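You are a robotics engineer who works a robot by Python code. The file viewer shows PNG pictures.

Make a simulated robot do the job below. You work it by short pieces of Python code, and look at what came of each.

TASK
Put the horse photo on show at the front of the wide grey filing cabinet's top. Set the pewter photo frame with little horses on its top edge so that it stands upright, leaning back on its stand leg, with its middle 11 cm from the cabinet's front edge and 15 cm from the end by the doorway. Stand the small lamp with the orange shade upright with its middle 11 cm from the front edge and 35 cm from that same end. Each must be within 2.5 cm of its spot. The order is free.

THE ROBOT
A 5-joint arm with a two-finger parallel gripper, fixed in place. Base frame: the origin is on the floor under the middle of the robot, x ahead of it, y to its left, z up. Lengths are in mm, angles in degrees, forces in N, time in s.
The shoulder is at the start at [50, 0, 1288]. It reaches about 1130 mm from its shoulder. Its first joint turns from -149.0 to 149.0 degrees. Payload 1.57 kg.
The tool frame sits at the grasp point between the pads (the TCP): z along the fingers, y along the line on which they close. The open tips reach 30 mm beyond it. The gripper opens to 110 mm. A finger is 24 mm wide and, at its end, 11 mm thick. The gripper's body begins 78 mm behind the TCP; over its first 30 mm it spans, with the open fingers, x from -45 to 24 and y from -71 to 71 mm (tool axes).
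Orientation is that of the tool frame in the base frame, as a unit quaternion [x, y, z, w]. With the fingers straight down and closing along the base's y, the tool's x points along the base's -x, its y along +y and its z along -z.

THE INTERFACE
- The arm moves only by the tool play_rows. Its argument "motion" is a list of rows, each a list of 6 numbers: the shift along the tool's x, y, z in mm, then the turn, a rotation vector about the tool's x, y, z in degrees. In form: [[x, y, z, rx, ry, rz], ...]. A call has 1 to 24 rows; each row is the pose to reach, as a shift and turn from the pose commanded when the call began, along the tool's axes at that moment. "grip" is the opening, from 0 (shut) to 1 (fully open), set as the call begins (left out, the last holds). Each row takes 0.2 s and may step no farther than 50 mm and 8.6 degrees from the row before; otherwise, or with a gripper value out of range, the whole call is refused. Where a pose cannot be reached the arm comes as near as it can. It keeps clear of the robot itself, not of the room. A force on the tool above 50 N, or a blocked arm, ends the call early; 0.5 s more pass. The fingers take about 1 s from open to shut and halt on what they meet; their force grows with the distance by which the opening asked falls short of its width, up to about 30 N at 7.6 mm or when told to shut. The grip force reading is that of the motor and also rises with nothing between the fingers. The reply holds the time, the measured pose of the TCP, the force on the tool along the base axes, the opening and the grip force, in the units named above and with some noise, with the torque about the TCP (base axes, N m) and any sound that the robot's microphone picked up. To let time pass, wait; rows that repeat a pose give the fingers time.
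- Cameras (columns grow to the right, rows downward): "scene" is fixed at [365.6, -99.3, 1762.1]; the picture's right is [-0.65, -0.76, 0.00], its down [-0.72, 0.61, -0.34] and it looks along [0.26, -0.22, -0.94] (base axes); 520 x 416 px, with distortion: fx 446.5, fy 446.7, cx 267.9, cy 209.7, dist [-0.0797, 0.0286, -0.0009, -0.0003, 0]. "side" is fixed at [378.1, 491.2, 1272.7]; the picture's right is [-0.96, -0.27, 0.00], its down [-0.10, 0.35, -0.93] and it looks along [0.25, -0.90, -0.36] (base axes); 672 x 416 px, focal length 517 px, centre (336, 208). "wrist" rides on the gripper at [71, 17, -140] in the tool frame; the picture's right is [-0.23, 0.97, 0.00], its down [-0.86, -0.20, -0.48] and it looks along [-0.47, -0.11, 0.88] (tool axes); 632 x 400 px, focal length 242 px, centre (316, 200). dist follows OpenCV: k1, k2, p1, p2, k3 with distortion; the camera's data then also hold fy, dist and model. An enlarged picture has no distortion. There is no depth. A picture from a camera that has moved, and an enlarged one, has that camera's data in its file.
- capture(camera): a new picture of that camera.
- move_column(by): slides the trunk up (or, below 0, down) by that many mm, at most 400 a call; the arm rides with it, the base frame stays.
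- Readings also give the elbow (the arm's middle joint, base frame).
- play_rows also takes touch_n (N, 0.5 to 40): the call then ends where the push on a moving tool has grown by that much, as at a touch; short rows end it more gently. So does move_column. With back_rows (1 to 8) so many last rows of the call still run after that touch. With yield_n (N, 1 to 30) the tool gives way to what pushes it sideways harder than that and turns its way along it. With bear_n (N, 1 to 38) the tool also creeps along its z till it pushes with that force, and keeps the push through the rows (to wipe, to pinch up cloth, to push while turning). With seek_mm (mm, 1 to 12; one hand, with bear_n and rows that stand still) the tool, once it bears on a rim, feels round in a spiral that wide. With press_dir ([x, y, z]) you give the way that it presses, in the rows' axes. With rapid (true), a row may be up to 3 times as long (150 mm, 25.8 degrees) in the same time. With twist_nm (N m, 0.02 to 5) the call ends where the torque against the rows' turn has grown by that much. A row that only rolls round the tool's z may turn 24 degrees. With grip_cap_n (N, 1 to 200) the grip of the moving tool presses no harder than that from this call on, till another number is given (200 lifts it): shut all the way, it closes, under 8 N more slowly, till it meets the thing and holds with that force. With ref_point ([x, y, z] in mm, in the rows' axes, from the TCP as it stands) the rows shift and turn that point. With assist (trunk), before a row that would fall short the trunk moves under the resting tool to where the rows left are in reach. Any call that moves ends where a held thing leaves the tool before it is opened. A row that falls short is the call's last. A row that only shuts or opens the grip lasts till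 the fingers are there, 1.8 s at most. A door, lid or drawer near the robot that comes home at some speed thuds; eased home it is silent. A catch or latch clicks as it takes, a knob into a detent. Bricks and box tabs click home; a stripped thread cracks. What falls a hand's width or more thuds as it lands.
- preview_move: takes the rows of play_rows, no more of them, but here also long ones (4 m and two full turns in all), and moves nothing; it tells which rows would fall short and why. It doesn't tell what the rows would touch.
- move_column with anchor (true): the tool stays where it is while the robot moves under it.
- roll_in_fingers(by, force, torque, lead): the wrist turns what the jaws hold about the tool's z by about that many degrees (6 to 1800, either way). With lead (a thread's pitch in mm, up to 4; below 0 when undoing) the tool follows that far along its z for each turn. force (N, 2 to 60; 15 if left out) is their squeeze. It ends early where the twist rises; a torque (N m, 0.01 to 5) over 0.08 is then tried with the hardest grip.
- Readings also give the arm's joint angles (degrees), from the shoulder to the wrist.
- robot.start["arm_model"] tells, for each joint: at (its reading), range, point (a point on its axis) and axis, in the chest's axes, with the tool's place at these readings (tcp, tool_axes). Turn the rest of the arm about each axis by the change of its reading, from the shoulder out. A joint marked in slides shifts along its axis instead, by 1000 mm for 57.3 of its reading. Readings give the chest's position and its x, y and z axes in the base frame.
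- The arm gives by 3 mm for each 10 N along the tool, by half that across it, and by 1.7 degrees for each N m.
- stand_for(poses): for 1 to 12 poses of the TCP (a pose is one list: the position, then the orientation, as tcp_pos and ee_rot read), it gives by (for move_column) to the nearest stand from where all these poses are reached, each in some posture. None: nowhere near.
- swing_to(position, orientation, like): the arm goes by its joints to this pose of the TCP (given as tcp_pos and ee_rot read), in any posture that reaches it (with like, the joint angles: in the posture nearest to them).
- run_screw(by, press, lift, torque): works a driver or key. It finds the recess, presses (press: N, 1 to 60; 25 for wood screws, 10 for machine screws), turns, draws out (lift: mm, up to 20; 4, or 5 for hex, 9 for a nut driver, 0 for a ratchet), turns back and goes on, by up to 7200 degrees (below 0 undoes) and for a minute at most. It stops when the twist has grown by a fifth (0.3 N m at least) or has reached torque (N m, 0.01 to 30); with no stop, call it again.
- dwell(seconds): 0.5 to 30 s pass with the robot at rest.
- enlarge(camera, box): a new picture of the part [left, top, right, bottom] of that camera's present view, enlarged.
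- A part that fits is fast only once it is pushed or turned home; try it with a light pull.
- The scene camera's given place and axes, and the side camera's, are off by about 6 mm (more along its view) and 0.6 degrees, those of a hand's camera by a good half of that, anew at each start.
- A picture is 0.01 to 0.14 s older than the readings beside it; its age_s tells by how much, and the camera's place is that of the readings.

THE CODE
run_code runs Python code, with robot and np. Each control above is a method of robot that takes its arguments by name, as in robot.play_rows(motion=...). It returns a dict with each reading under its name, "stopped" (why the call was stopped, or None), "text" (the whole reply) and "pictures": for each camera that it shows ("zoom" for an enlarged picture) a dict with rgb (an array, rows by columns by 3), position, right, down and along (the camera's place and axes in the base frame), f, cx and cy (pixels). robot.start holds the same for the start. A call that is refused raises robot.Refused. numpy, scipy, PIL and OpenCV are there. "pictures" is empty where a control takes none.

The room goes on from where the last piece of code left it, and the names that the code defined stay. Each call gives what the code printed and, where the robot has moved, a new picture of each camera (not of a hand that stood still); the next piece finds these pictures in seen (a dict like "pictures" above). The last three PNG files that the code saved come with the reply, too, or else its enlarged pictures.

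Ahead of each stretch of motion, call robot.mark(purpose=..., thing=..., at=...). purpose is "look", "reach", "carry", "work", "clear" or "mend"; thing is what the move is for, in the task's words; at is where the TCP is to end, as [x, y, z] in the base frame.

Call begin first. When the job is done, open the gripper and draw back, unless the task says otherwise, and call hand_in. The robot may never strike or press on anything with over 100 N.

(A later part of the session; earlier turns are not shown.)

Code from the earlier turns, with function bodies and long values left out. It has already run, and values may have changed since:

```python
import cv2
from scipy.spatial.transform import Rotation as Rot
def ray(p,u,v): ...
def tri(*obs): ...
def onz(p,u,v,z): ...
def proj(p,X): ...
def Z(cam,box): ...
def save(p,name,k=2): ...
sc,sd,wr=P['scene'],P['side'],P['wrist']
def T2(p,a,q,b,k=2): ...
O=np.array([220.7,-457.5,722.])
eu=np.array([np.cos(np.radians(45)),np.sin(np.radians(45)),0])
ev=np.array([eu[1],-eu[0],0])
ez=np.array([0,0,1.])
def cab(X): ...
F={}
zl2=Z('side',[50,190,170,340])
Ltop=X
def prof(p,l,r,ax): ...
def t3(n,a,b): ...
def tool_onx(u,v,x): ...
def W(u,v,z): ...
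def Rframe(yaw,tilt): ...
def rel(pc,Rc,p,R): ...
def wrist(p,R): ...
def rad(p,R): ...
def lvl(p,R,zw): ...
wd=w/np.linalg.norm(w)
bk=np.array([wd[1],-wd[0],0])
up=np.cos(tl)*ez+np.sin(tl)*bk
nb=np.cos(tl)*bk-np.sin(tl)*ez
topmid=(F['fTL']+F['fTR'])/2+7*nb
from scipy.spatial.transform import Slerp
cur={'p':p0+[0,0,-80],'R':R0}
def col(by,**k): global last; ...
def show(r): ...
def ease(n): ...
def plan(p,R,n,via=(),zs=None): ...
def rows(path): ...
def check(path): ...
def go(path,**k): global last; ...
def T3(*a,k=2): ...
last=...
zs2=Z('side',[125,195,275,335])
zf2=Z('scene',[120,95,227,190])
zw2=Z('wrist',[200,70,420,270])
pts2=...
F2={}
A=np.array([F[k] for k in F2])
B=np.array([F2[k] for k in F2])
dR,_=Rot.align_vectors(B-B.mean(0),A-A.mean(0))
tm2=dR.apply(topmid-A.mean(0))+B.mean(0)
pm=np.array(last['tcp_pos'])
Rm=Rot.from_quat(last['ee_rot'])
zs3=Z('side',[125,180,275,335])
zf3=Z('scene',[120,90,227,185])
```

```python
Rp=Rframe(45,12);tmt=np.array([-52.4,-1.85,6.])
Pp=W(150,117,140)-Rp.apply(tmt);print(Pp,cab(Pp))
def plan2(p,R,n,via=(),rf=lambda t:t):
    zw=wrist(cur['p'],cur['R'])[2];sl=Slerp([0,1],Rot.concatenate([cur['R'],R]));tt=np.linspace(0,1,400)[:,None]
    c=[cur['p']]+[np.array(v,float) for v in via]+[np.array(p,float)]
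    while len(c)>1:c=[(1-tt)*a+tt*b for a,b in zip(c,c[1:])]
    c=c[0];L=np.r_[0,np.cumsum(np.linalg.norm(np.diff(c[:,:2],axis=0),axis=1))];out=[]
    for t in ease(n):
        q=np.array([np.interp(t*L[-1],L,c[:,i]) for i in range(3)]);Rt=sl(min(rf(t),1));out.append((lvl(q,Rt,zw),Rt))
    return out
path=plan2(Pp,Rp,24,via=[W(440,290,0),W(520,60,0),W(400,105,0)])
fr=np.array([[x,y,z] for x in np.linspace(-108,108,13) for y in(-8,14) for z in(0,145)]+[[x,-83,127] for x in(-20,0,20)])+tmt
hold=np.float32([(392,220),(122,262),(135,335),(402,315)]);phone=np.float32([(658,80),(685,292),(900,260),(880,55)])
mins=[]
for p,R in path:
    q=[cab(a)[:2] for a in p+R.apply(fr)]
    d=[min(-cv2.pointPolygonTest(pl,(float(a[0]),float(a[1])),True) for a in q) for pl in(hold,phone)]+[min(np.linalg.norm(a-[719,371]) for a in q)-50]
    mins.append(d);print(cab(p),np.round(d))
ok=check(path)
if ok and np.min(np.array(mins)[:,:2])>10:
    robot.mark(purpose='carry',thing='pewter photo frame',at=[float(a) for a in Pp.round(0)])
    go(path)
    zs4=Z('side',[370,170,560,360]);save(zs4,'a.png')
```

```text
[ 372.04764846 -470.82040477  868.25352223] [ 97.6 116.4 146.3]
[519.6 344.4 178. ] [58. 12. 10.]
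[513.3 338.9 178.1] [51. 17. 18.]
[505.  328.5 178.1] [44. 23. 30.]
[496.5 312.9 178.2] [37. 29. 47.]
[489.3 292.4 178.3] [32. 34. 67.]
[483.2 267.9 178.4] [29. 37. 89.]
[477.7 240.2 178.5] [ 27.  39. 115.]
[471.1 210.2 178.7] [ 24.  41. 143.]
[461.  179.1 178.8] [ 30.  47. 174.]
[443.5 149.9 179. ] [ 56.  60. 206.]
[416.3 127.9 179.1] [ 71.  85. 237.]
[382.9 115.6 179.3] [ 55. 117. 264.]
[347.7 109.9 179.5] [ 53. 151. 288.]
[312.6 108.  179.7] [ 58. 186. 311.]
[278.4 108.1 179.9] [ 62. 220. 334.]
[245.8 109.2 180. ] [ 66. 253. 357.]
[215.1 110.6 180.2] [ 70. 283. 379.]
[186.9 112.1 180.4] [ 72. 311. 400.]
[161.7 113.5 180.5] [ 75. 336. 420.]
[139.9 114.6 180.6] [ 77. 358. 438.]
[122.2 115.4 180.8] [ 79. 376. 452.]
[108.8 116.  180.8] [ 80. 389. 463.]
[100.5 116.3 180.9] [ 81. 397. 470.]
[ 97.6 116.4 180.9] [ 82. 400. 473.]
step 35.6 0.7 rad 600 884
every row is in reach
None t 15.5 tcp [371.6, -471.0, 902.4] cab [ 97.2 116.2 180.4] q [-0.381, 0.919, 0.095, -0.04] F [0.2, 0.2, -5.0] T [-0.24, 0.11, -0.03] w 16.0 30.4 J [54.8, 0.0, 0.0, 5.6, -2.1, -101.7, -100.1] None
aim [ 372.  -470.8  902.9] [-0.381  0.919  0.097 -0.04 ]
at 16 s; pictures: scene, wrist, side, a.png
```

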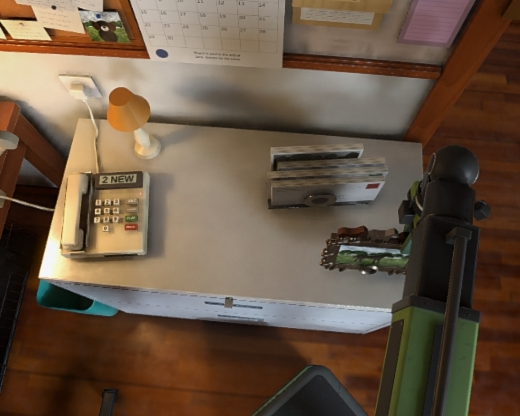

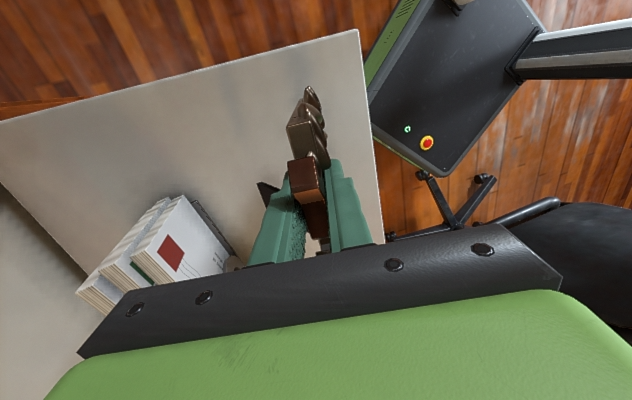

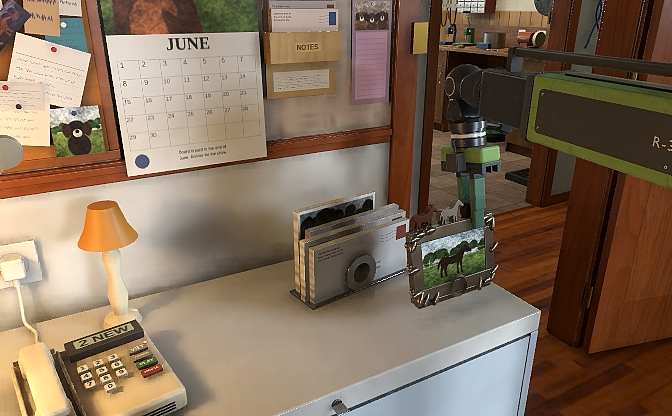

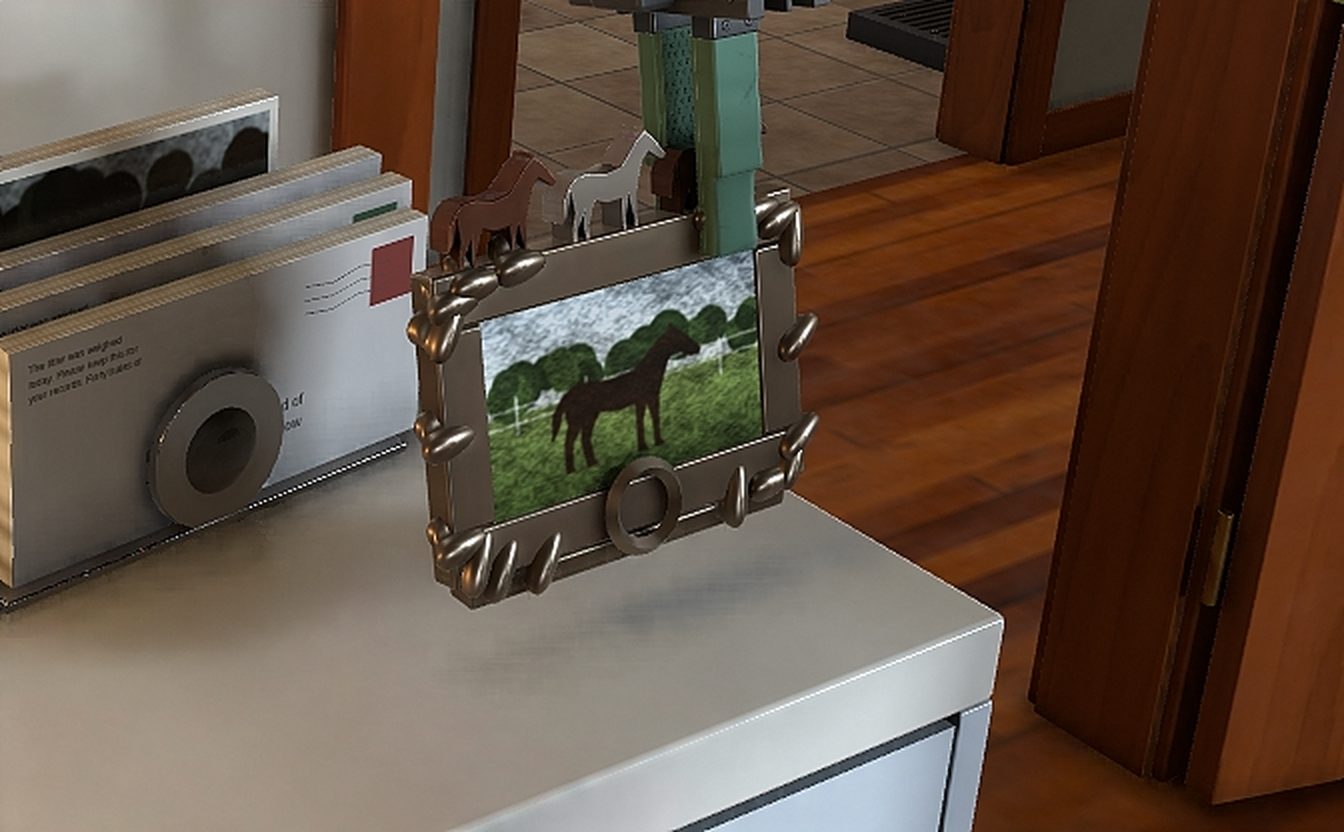

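```python
w2=seen['wrist']
for z in(719,722): print([cab(onz(w2,*q,z)) for q in((358,29),(384,238),(0,121))])
print(tri((sc,427,311),(zs4,1003/2,618/2),(w2,358,29)))
r=col(-35.5,touch_n=5)
save(Z('side',[370,170,560,360]),'a.png')
```

```text
[array([-3.4,  3. , -3. ]), array([309.3,   1.6,  -3. ]), array([ -2.1, 401.7,  -3. ])]
[array([-3.1,  4.1,  0. ]), array([306.7,   2.8,   0. ]), array([ -1.9, 399.2,   0. ])]
(array([ 220.6, -461.6,  717.6]), [1.2, 1.7, 0.6])
None t 18.2 tcp [371.8, -471.5, 867.5] cab [ 96.9 116.7 145.5] q [-0.382, 0.918, 0.096, -0.037] F [0.9, 0.9, -3.3] T [-0.02, 0.03, -0.01] w 16.0 29.7 J [54.9, 0.0, 0.0, 5.6, -1.9, -101.7, -100.2] None
at 18 s; pictures: scene, wrist, side, a.png
```

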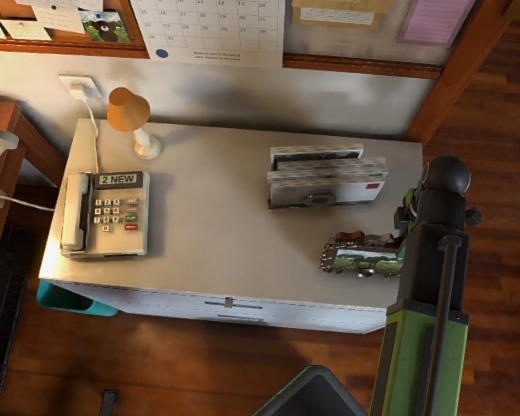

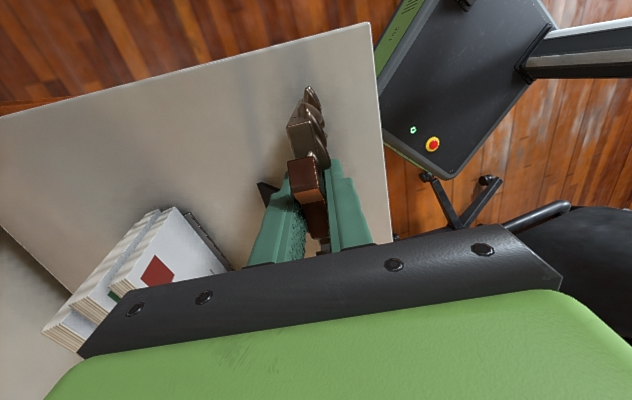

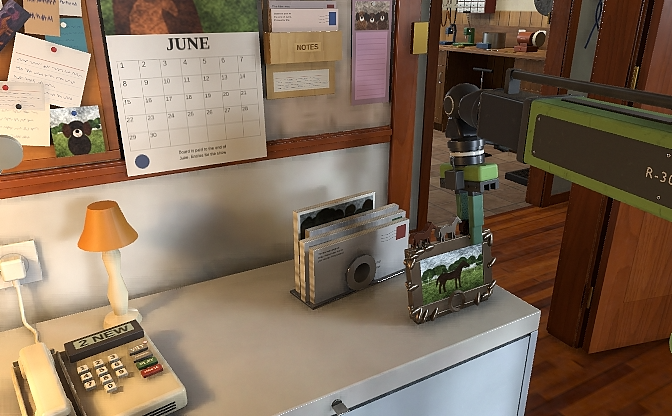

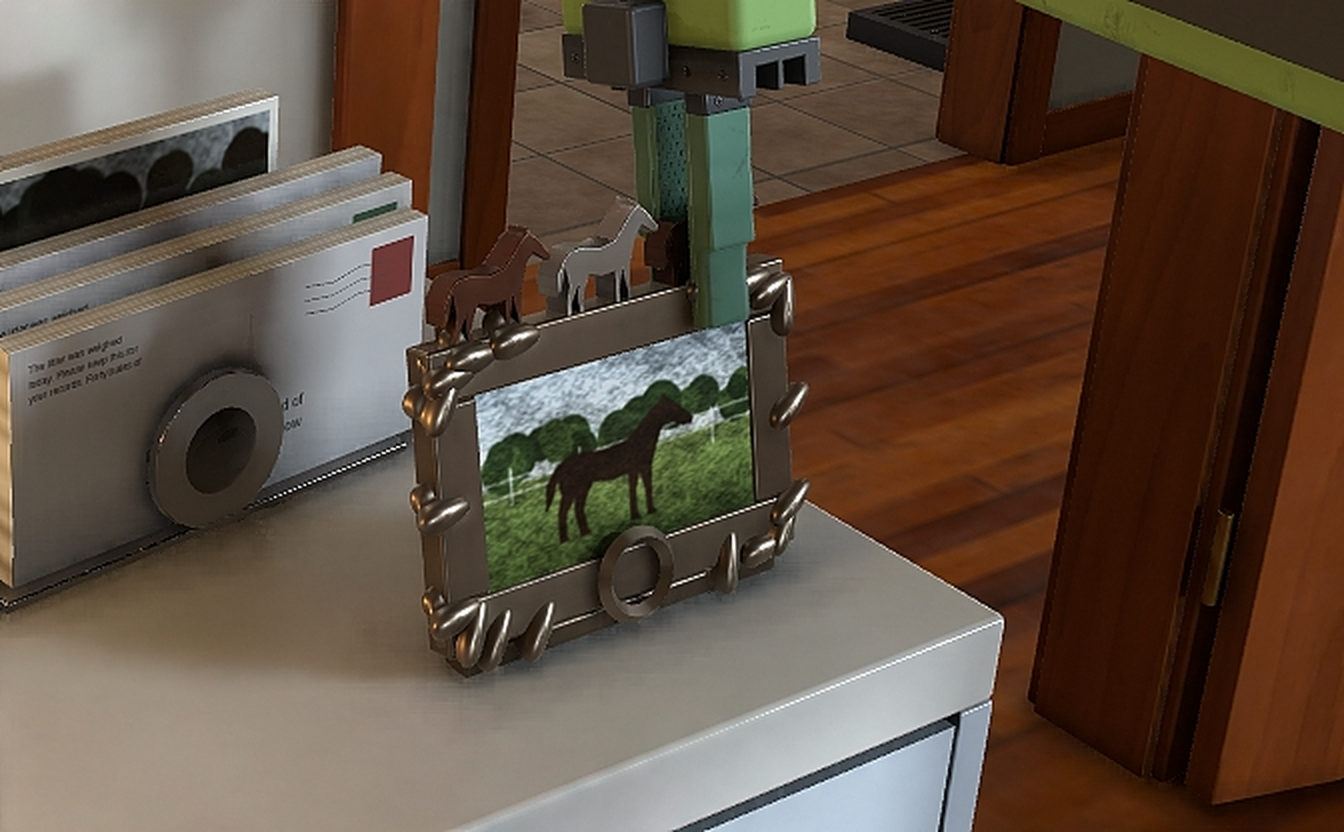

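```python
robot.mark(purpose='clear',thing='pewter photo frame',at=[float(a) for a in (cur['p']+[0,0,90]).round(0)])
r=robot.play_rows(motion=[[0,0,0,0,0,0]],grip=0.65);last=r;show(r)
if r['grip_width']>60 and np.linalg.norm(r['force'])<3: col(90)
zs5=Z('side',[370,170,560,360]);save(zs5,'a.png')
zw5=Z('wrist',[180,40,460,280]);save(zw5,'b.png')
```

```text
None t 19.0 tcp [372.6, -471.0, 865.9] cab [ 97.9 117.  143.9] q [-0.382, 0.918, 0.096, -0.037] F [0.0, -0.4, 0.0] T [-0.02, -0.01, 0.01] w 71.5 0.0 J [54.9, 0.0, 0.0, 5.6, -1.9, -101.7, -100.2] None
None t 20.6 tcp [370.5, -470.5, 956.7] cab [ 96.7 115.1 234.7] q [-0.382, 0.918, 0.096, -0.037] F [0.2, 0.4, 0.1] T [0.02, -0.03, -0.01] w 71.5 0.1 J [54.9, 0.0, 0.0, 5.6, -1.9, -101.7, -100.2] None
at 21 s; pictures: scene, wrist, side, a.png, b.png
```

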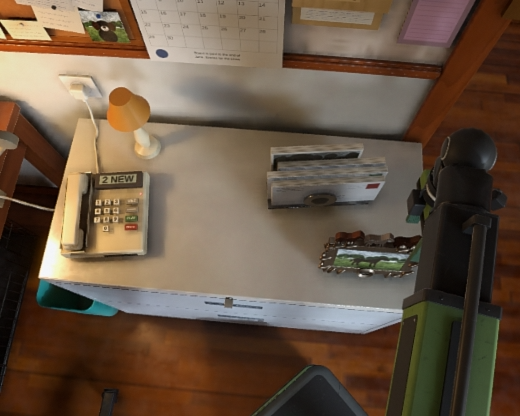

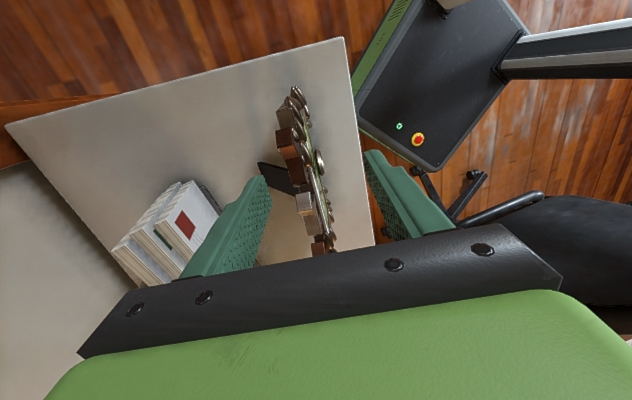

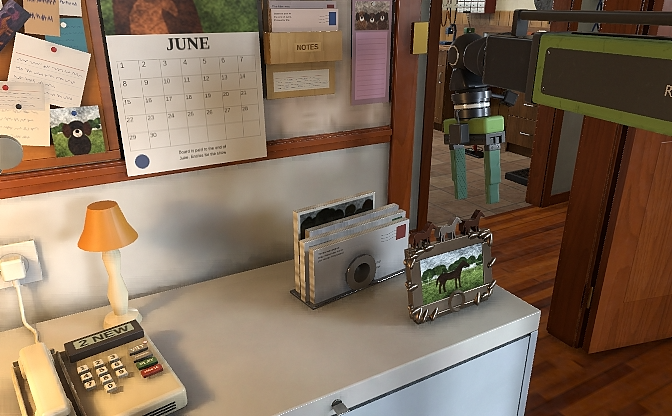

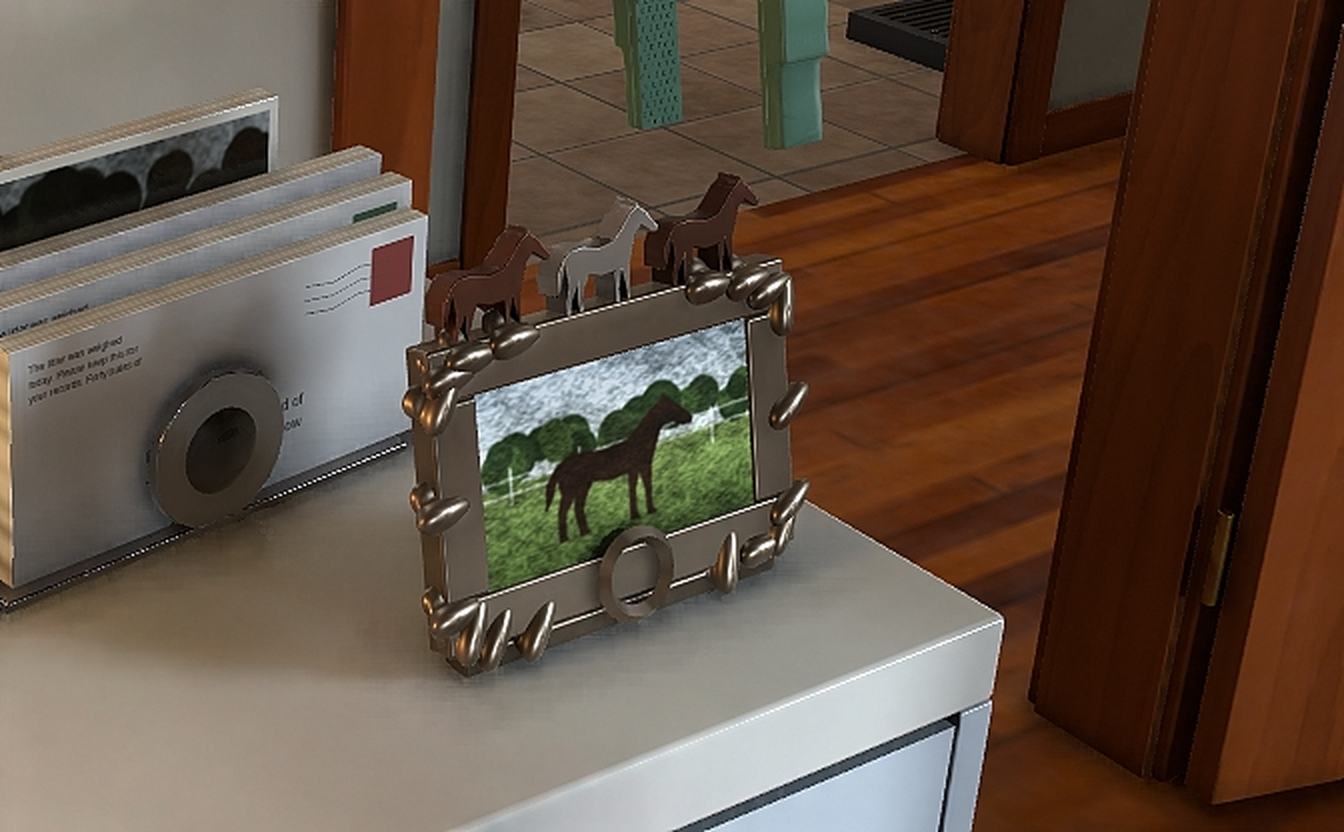

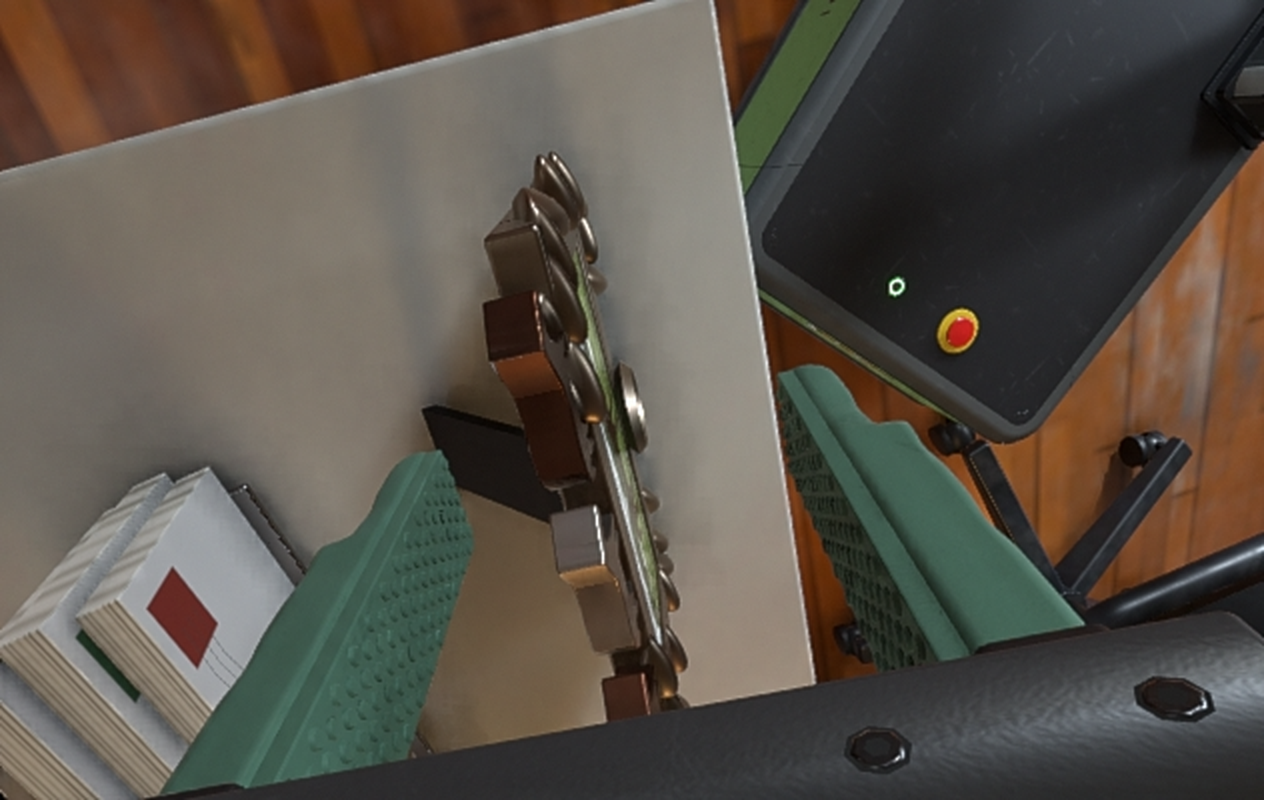

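```python
print('ring',cab(T3((zs5,(636,572)),(zw5,(630,408)))[0]),'fTR',cab(T3((zs5,(780,261)),(zw5,(535,224)))[0]),'leg',cab(onz(zw5,423/2,409/2,720)))
def Rside(head,tilt):
    a=np.radians(head);t=np.radians(tilt);hd=np.cos(a)*ev+np.sin(a)*eu
    z=np.cos(t)*hd-np.sin(t)*ez;x=np.sin(t)*hd+np.cos(t)*ez
    return Rot.from_matrix(np.c_[x,np.cross(z,x),z]),hd
Rl,hl=Rside(0,22);Rl2,hl2=Rside(-55,22)
LG=W(719,369,97);LP=W(348,112,97)
zw=wrist(cur['p'],cur['R'])[2]
for p,R in((LG-110*hl,Rl),(LG,Rl),(LP,Rl2),(LP-110*hl2,Rl2)): print(round(rad(p,R)),cab(wrist(p,R)),wrist(p,R).round())
print(robot.preview_move(motion=rows([(lvl(p,R,zw),R) for p,R in((LG-110*hl,Rl),(LG,Rl),(LP,Rl2),(LP-110*hl2,Rl2))]))['text'])
path=plan2(LG-110*hl,Rl,24)
for p,R in path: print(cab(p),cab(wrist(p,R)),round(rad(p,R)),min(cab(a)[2] for a in p+R.apply([[x,y,30] for x in(-12,12) for y in(-47,47)])))
check(path)
```

```text
ring [150.7  79.1  25.3] fTR [ 51.  109.1 142.1] leg [131.9 170.4  -2. ]
707 [719.   38.3 186.2] [756.  24. 908.]
786 [719.  148.3 186.2] [834. -54. 908.]
539 [528.8 -14.6 186.2] [584. -73. 908.]
555 [618.9 -77.7 186.2] [603.  35. 908.]
would fall short: row 1, 2, 3, 4 (row 1: the arm can't take that pose from this posture; short by 649.0 mm and 113.0 degrees; another posture of the arm reaches the last pose; with assist the robot looks for a place from which the rows are in reach)
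[100.7 117.2 235.1] [102.  165.4 468.2] 617 196.2
[109.8 119.2 234.4] [114.8 163.7 468.2] 613 196.0
[124.3 122.6 233.5] [135.  160.9 468.2] 608 195.9
[143.6 127.  232.8] [161.7 156.7 468.2] 602 196.1
[167.3 132.4 232.4] [193.8 151.2 468.2] 595 197.1
[194.7 138.7 232.9] [230.2 144.2 468.2] 588 199.0
[225.4 145.7 234.6] [269.8 135.9 468.2] 583 202.3
[258.7 153.4 237.7] [311.5 126.2 468.2] 580 204.4
[294.2 161.5 242.5] [354.2 115.4 468.2] 579 207.2
[331.3 170.1 249.1] [396.9 104.  468.2] 581 212.2
[369.6 178.8 257.5] [438.5  92.4 468.2] 586 219.5
[408.3 187.7 267.4] [478.5  81.  468.2] 593 228.9
[447.  196.6 278.7] [516.   70.2 468.2] 602 240.3
[485.3 205.4 291. ] [550.8  60.7 468.2] 613 253.3
[522.4 213.9 303.8] [582.4  52.6 468.2] 625 267.3
[557.9 222.  316.8] [610.7  46.2 468.2] 638 281.9
[591.2 229.7 329.4] [635.7  41.6 468.2] 651 296.4
[621.9 236.7 341.2] [657.4  38.6 468.2] 663 310.4
[649.3 243.  351.9] [675.8  37.  468.2] 675 323.2
[673.  248.4 361.2] [691.   36.6 468.2] 685 334.5
[692.3 252.9 368.7] [703.   36.9 468.2] 694 343.8
[706.8 256.2 374.3] [711.8  37.5 468.2] 701 350.8
[715.9 258.3 377.8] [717.2  38.1 468.2] 705 355.2
[719. 259. 379.] [719.   38.3 468.2] 707 356.7
step 41.3 7.1 rad 579 707
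every row is in reach
at 21 s; pictures: scene, wrist, side
```

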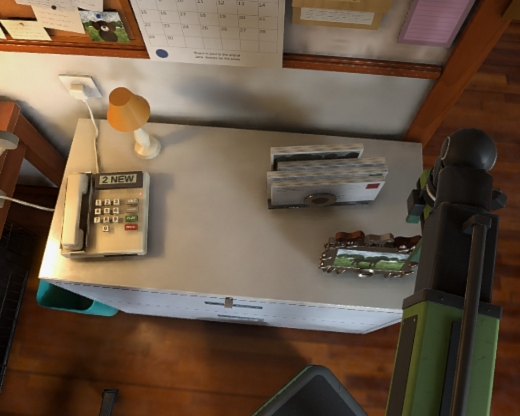

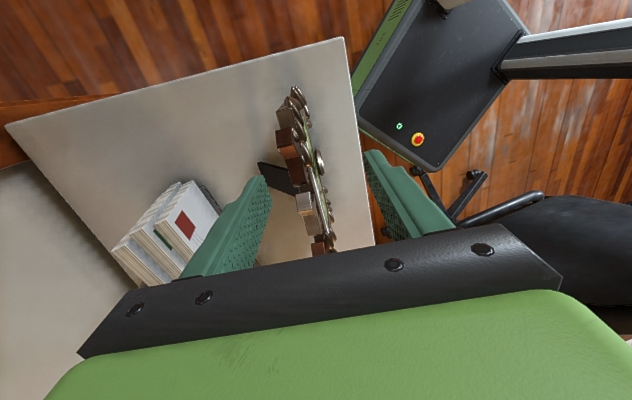

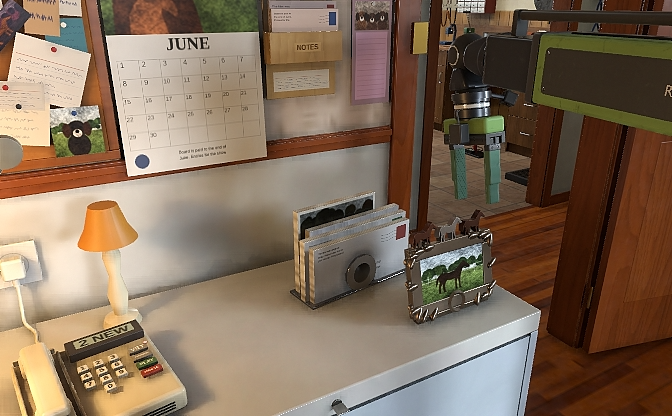

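```python
robot.mark(purpose='reach',thing='small lamp with the orange shade',at=[float(a) for a in LG.round(0)])
r=go(path)
if not r['stopped']:
    a=check(plan2(LG,Rl,6));b=check(plan2(LP,Rl2,20))
    if a and b and np.linalg.norm(np.array(r['tcp_pos'])-cur['p'])<5:
        col(float(round(LG[2]-cur['p'][2],1)))
zs6=Z('side',[0,160,260,400]);save(zs6,'a.png')
zw6=Z('wrist',[130,0,500,300]);save(zw6,'b.png')
```

```text
None t 25.9 tcp [912.9, -131.2, 1100.7] cab [720.2 258.7 378.7] q [0.765, -0.316, 0.518, 0.215] F [0.4, 0.3, -0.6] T [0.02, 0.03, -0.02] w 71.5 0.0 J [-2.0, 0.0, 0.0, 10.7, -61.4, -50.8, -109.2] None
aim [ 912.3 -132.2 1101. ] [-0.766  0.317 -0.517 -0.214]
step 26.5 0.0 rad 707 786
every row is in reach
step 29.8 4.1 rad 539 707
every row is in reach
None t 29.7 tcp [911.1, -131.6, 819.1] cab [718.6 257.7  97.1] q [0.766, -0.316, 0.517, 0.215] F [0.4, 0.1, 0.2] T [0.01, 0.0, 0.0] w 71.5 0.1 J [-2.0, 0.0, 0.0, 10.6, -61.2, -50.8, -109.3] None
at 30 s; pictures: scene, wrist, side, a.png, b.png
```

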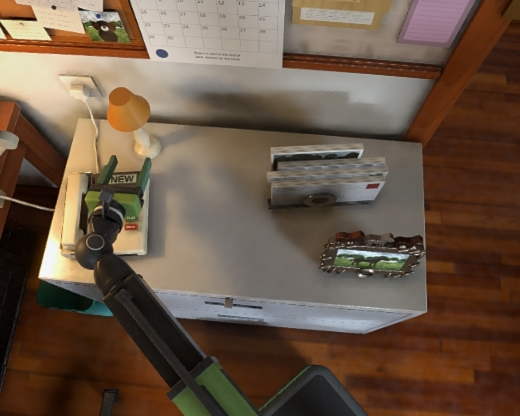

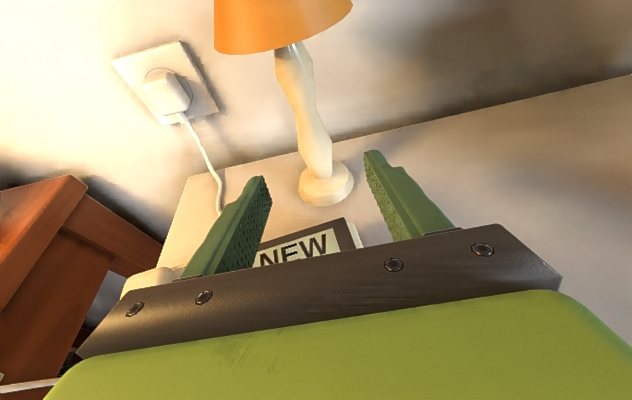

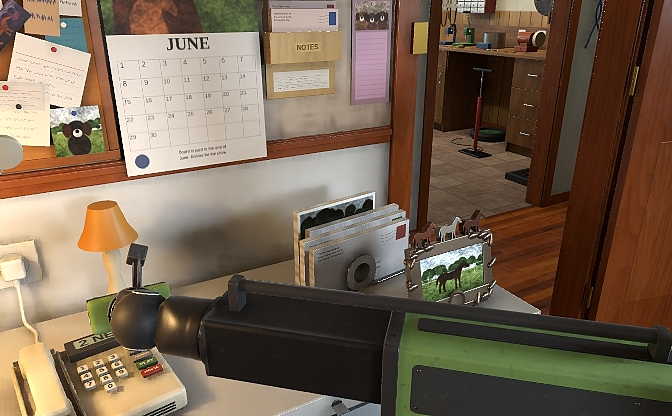

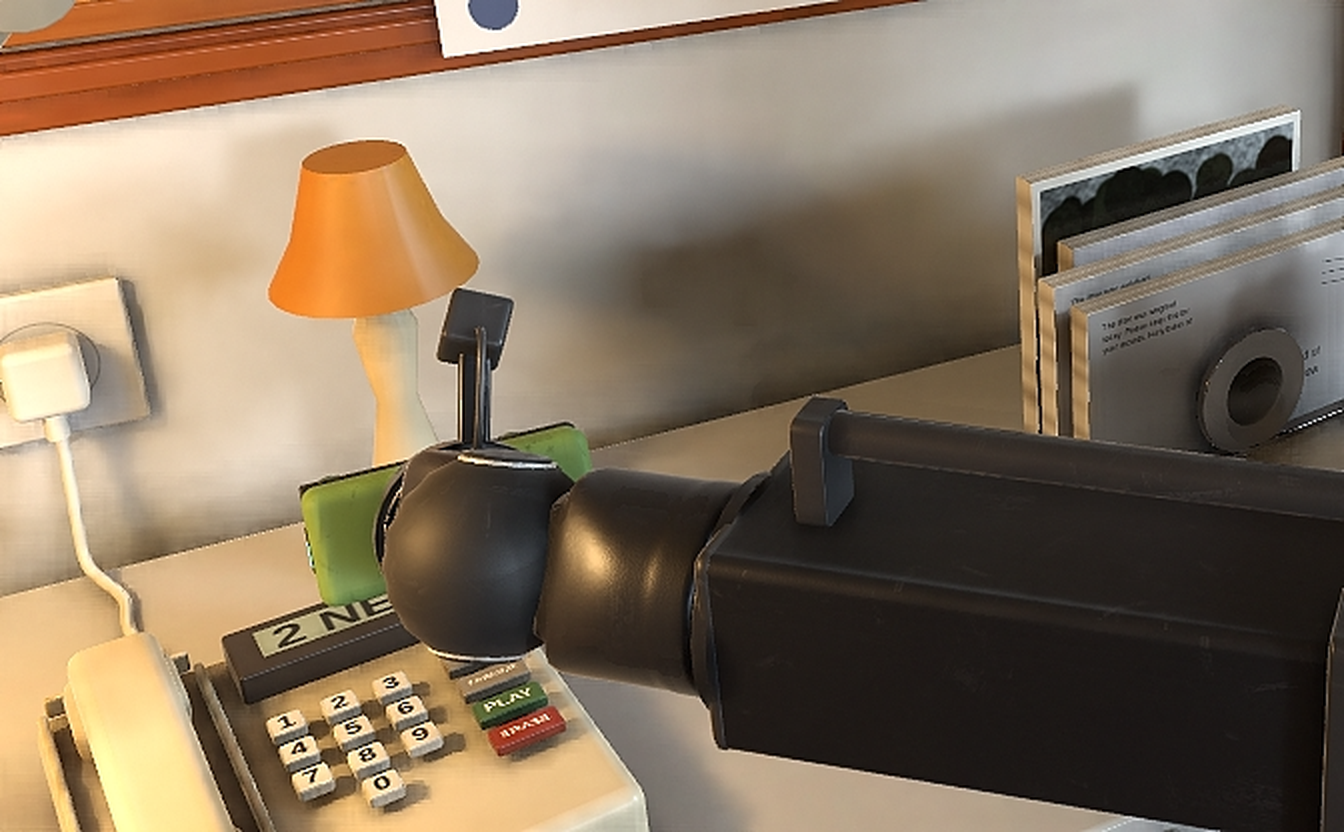

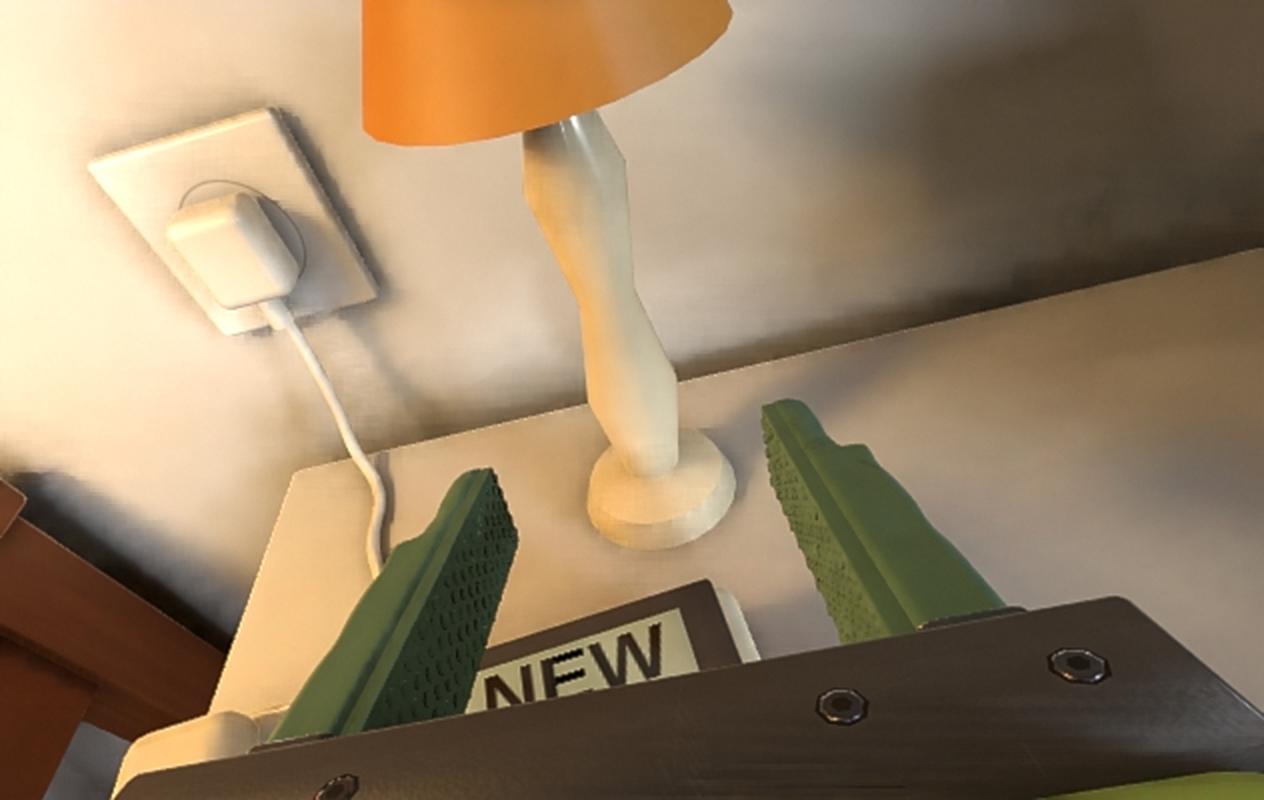

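```python
for n,a,b in(('waist',(634,466),(607,296)),('upper',(616,361),(575,178)),('lower',(653.5,574),(632,388))):
    X,e=T3((zl2,a),(zw6,b));o,d=ray(zw6,b[0]/2,b[1]/2);Y=o+d*(369.5-(o-O)@ev)/(d@ev);print(n,cab(X),e,cab(Y))
print([cab(onz(zw6,u/2,v/2,719)) for u,v in((655,549),(588,508),(736,482))])
```

```text
waist [719.4 363.9  98.9] [2.7, 2.7] [718.8 369.5  92.9]
upper [719.6 384.5 129.5] [1.1, 1.1] [718.8 369.5 134.1]
lower [719.2 352.4  65.5] [2.5, 2.5] [718.7 369.5  50.6]
[array([723.7, 326.8,  -3. ]), array([752.4, 358.7,  -3. ]), array([682.9, 355.7,  -3. ])]
at 30 s; pictures: none, as the robot has not moved
```

```python
LG=W(719,367.5,97)
robot.mark(purpose='reach',thing='small lamp with the orange shade',at=[float(a) for a in LG.round(0)])
r=go(plan2(LG,Rl,7))
zc=Z('scene',[90,80,200,190]);save(zc,'c.png')
if not r['stopped'] and np.linalg.norm(r['force'])<2.5:
    r=robot.play_rows(motion=[[0,0,0,0,0,0]],grip=0.0,grip_cap_n=25);last=r;show(r)
zs7=Z('side',[20,180,220,380]);save(zs7,'a.png')
zf7=Z('scene',[90,80,200,190]);save(zf7,'b.png')
```

```text
None t 31.6 tcp [987.9, -207.6, 818.2] cab [719.2 365.8  96.2] q [0.767, -0.317, 0.516, 0.215] F [0.2, -0.4, 0.1] T [0.01, 0.02, -0.01] w 71.5 0.1 J [3.8, 0.0, 0.0, 15.2, -58.4, -45.9, -113.3] None
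aim [ 989. -209.  819.] [-0.766  0.317 -0.517 -0.214]
None t 33.1 tcp [987.9, -207.0, 819.9] cab [719.6 365.4  97.9] q [0.766, -0.317, 0.517, 0.214] F [0.0, -0.9, 3.4] T [0.08, 0.01, 0.01] w 24.1 22.6 J [3.8, 0.0, 0.0, 15.1, -58.5, -45.8, -113.2] None
at 33 s; pictures: scene, wrist, side, c.png, a.png, b.png
```

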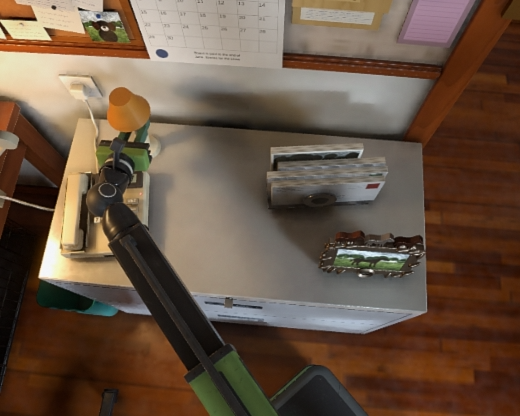

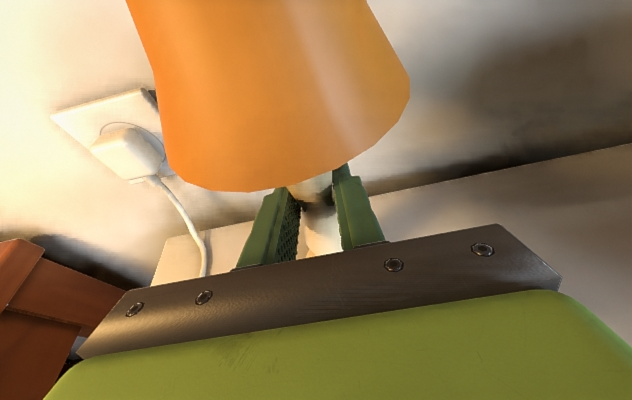

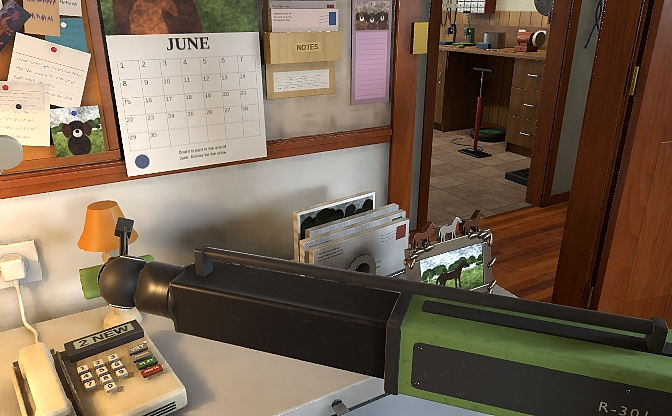

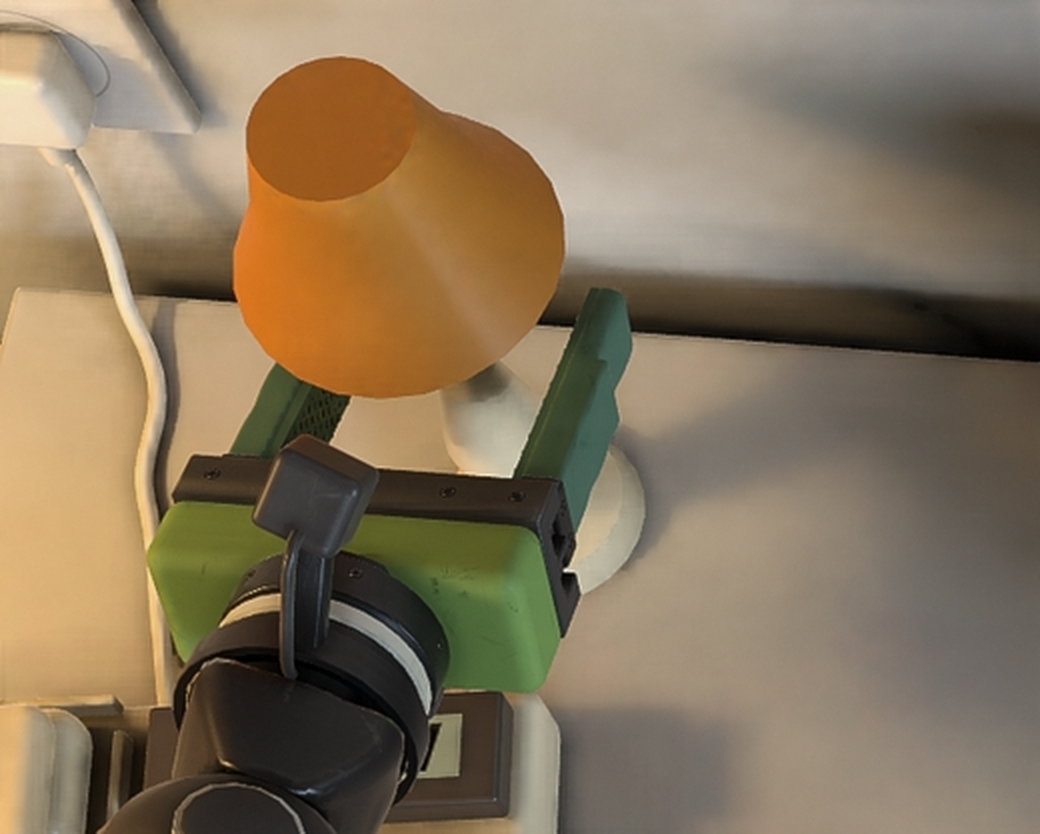

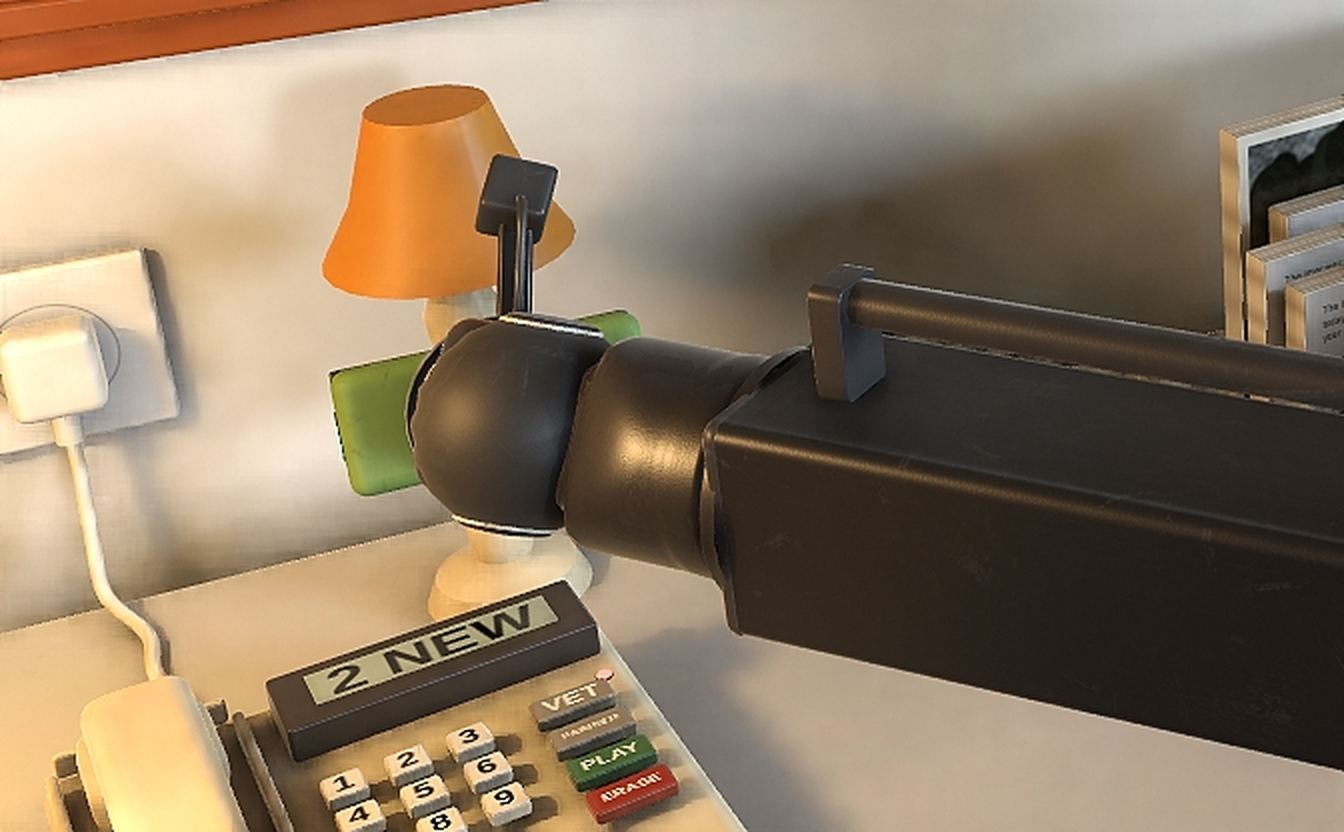

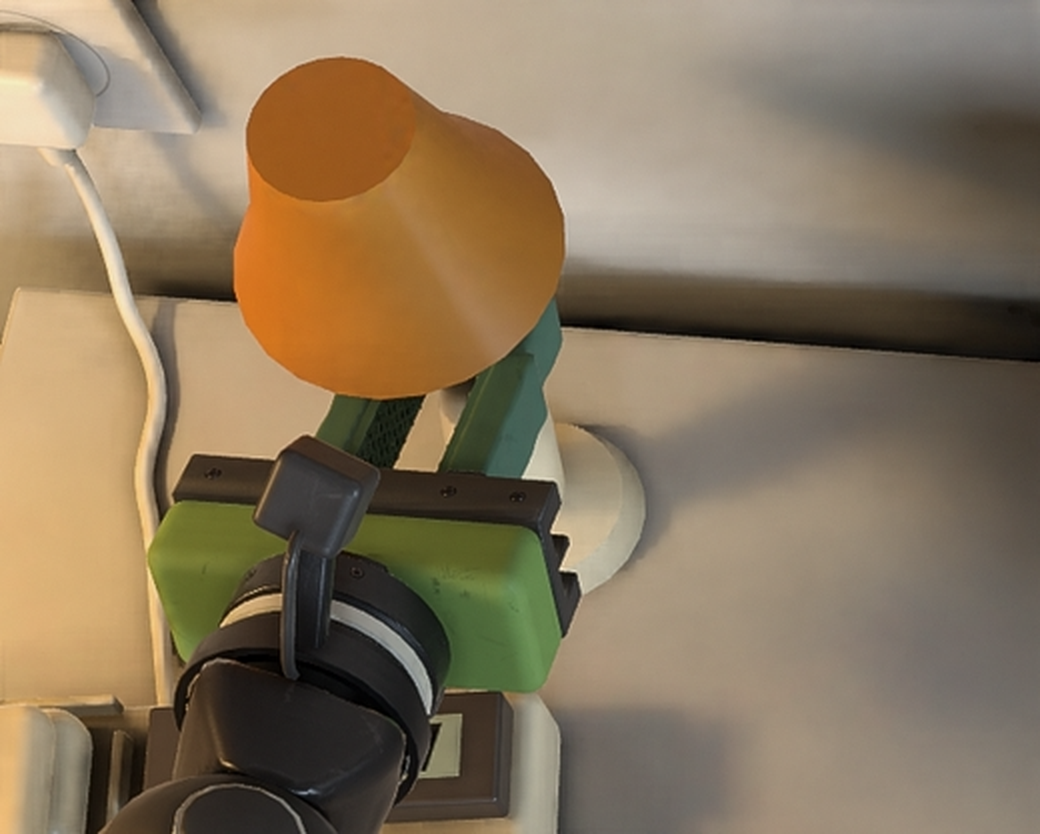

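```python
robot.mark(purpose='carry',thing='small lamp with the orange shade',at=[float(a) for a in LP.round(0)])
r=col(35)
path=plan2(LP,Rl2,22,via=[W(560,365,0),W(520,140,0)])
mins=[[ -cv2.pointPolygonTest(pl,tuple(float(a) for a in cab(p)[:2]),True)-35 for pl in(hold,phone)] for p,R in path]
print(np.min(mins,0))
if not r['stopped'] and r['grip_width']>18 and check(path) and np.min(mins)>15:
    go(path)
zs8=Z('side',[230,190,470,416]);save(zs8,'a.png')
zf8=Z('scene',[200,190,350,320]);save(zf8,'b.png')
```

```text
None t 34.1 tcp [988.0, -207.4, 853.7] cab [719.4 365.7 131.7] q [0.765, -0.317, 0.518, 0.215] F [-0.3, -0.8, -2.9] T [-0.01, 0.0, -0.01] w 24.1 22.7 J [3.8, 0.0, 0.0, 15.1, -58.6, -45.8, -113.1] None
[49.3576356  32.89027458]
step 31.5 3.7 rad 539 785
every row is in reach
None t 38.9 tcp [544.6, -290.7, 853.5] cab [347.  111.1 131.5] q [-0.532, 0.636, -0.36, -0.427] F [-0.7, 0.0, -2.3] T [0.04, -0.01, 0.0] w 24.1 22.6 J [7.7, 0.0, 0.0, 1.0, -67.9, -92.1, -88.9] None
aim [ 546.  -290.6  854. ] [-0.533  0.635 -0.359 -0.428]
at 39 s; pictures: scene, wrist, side, a.png, b.png
```

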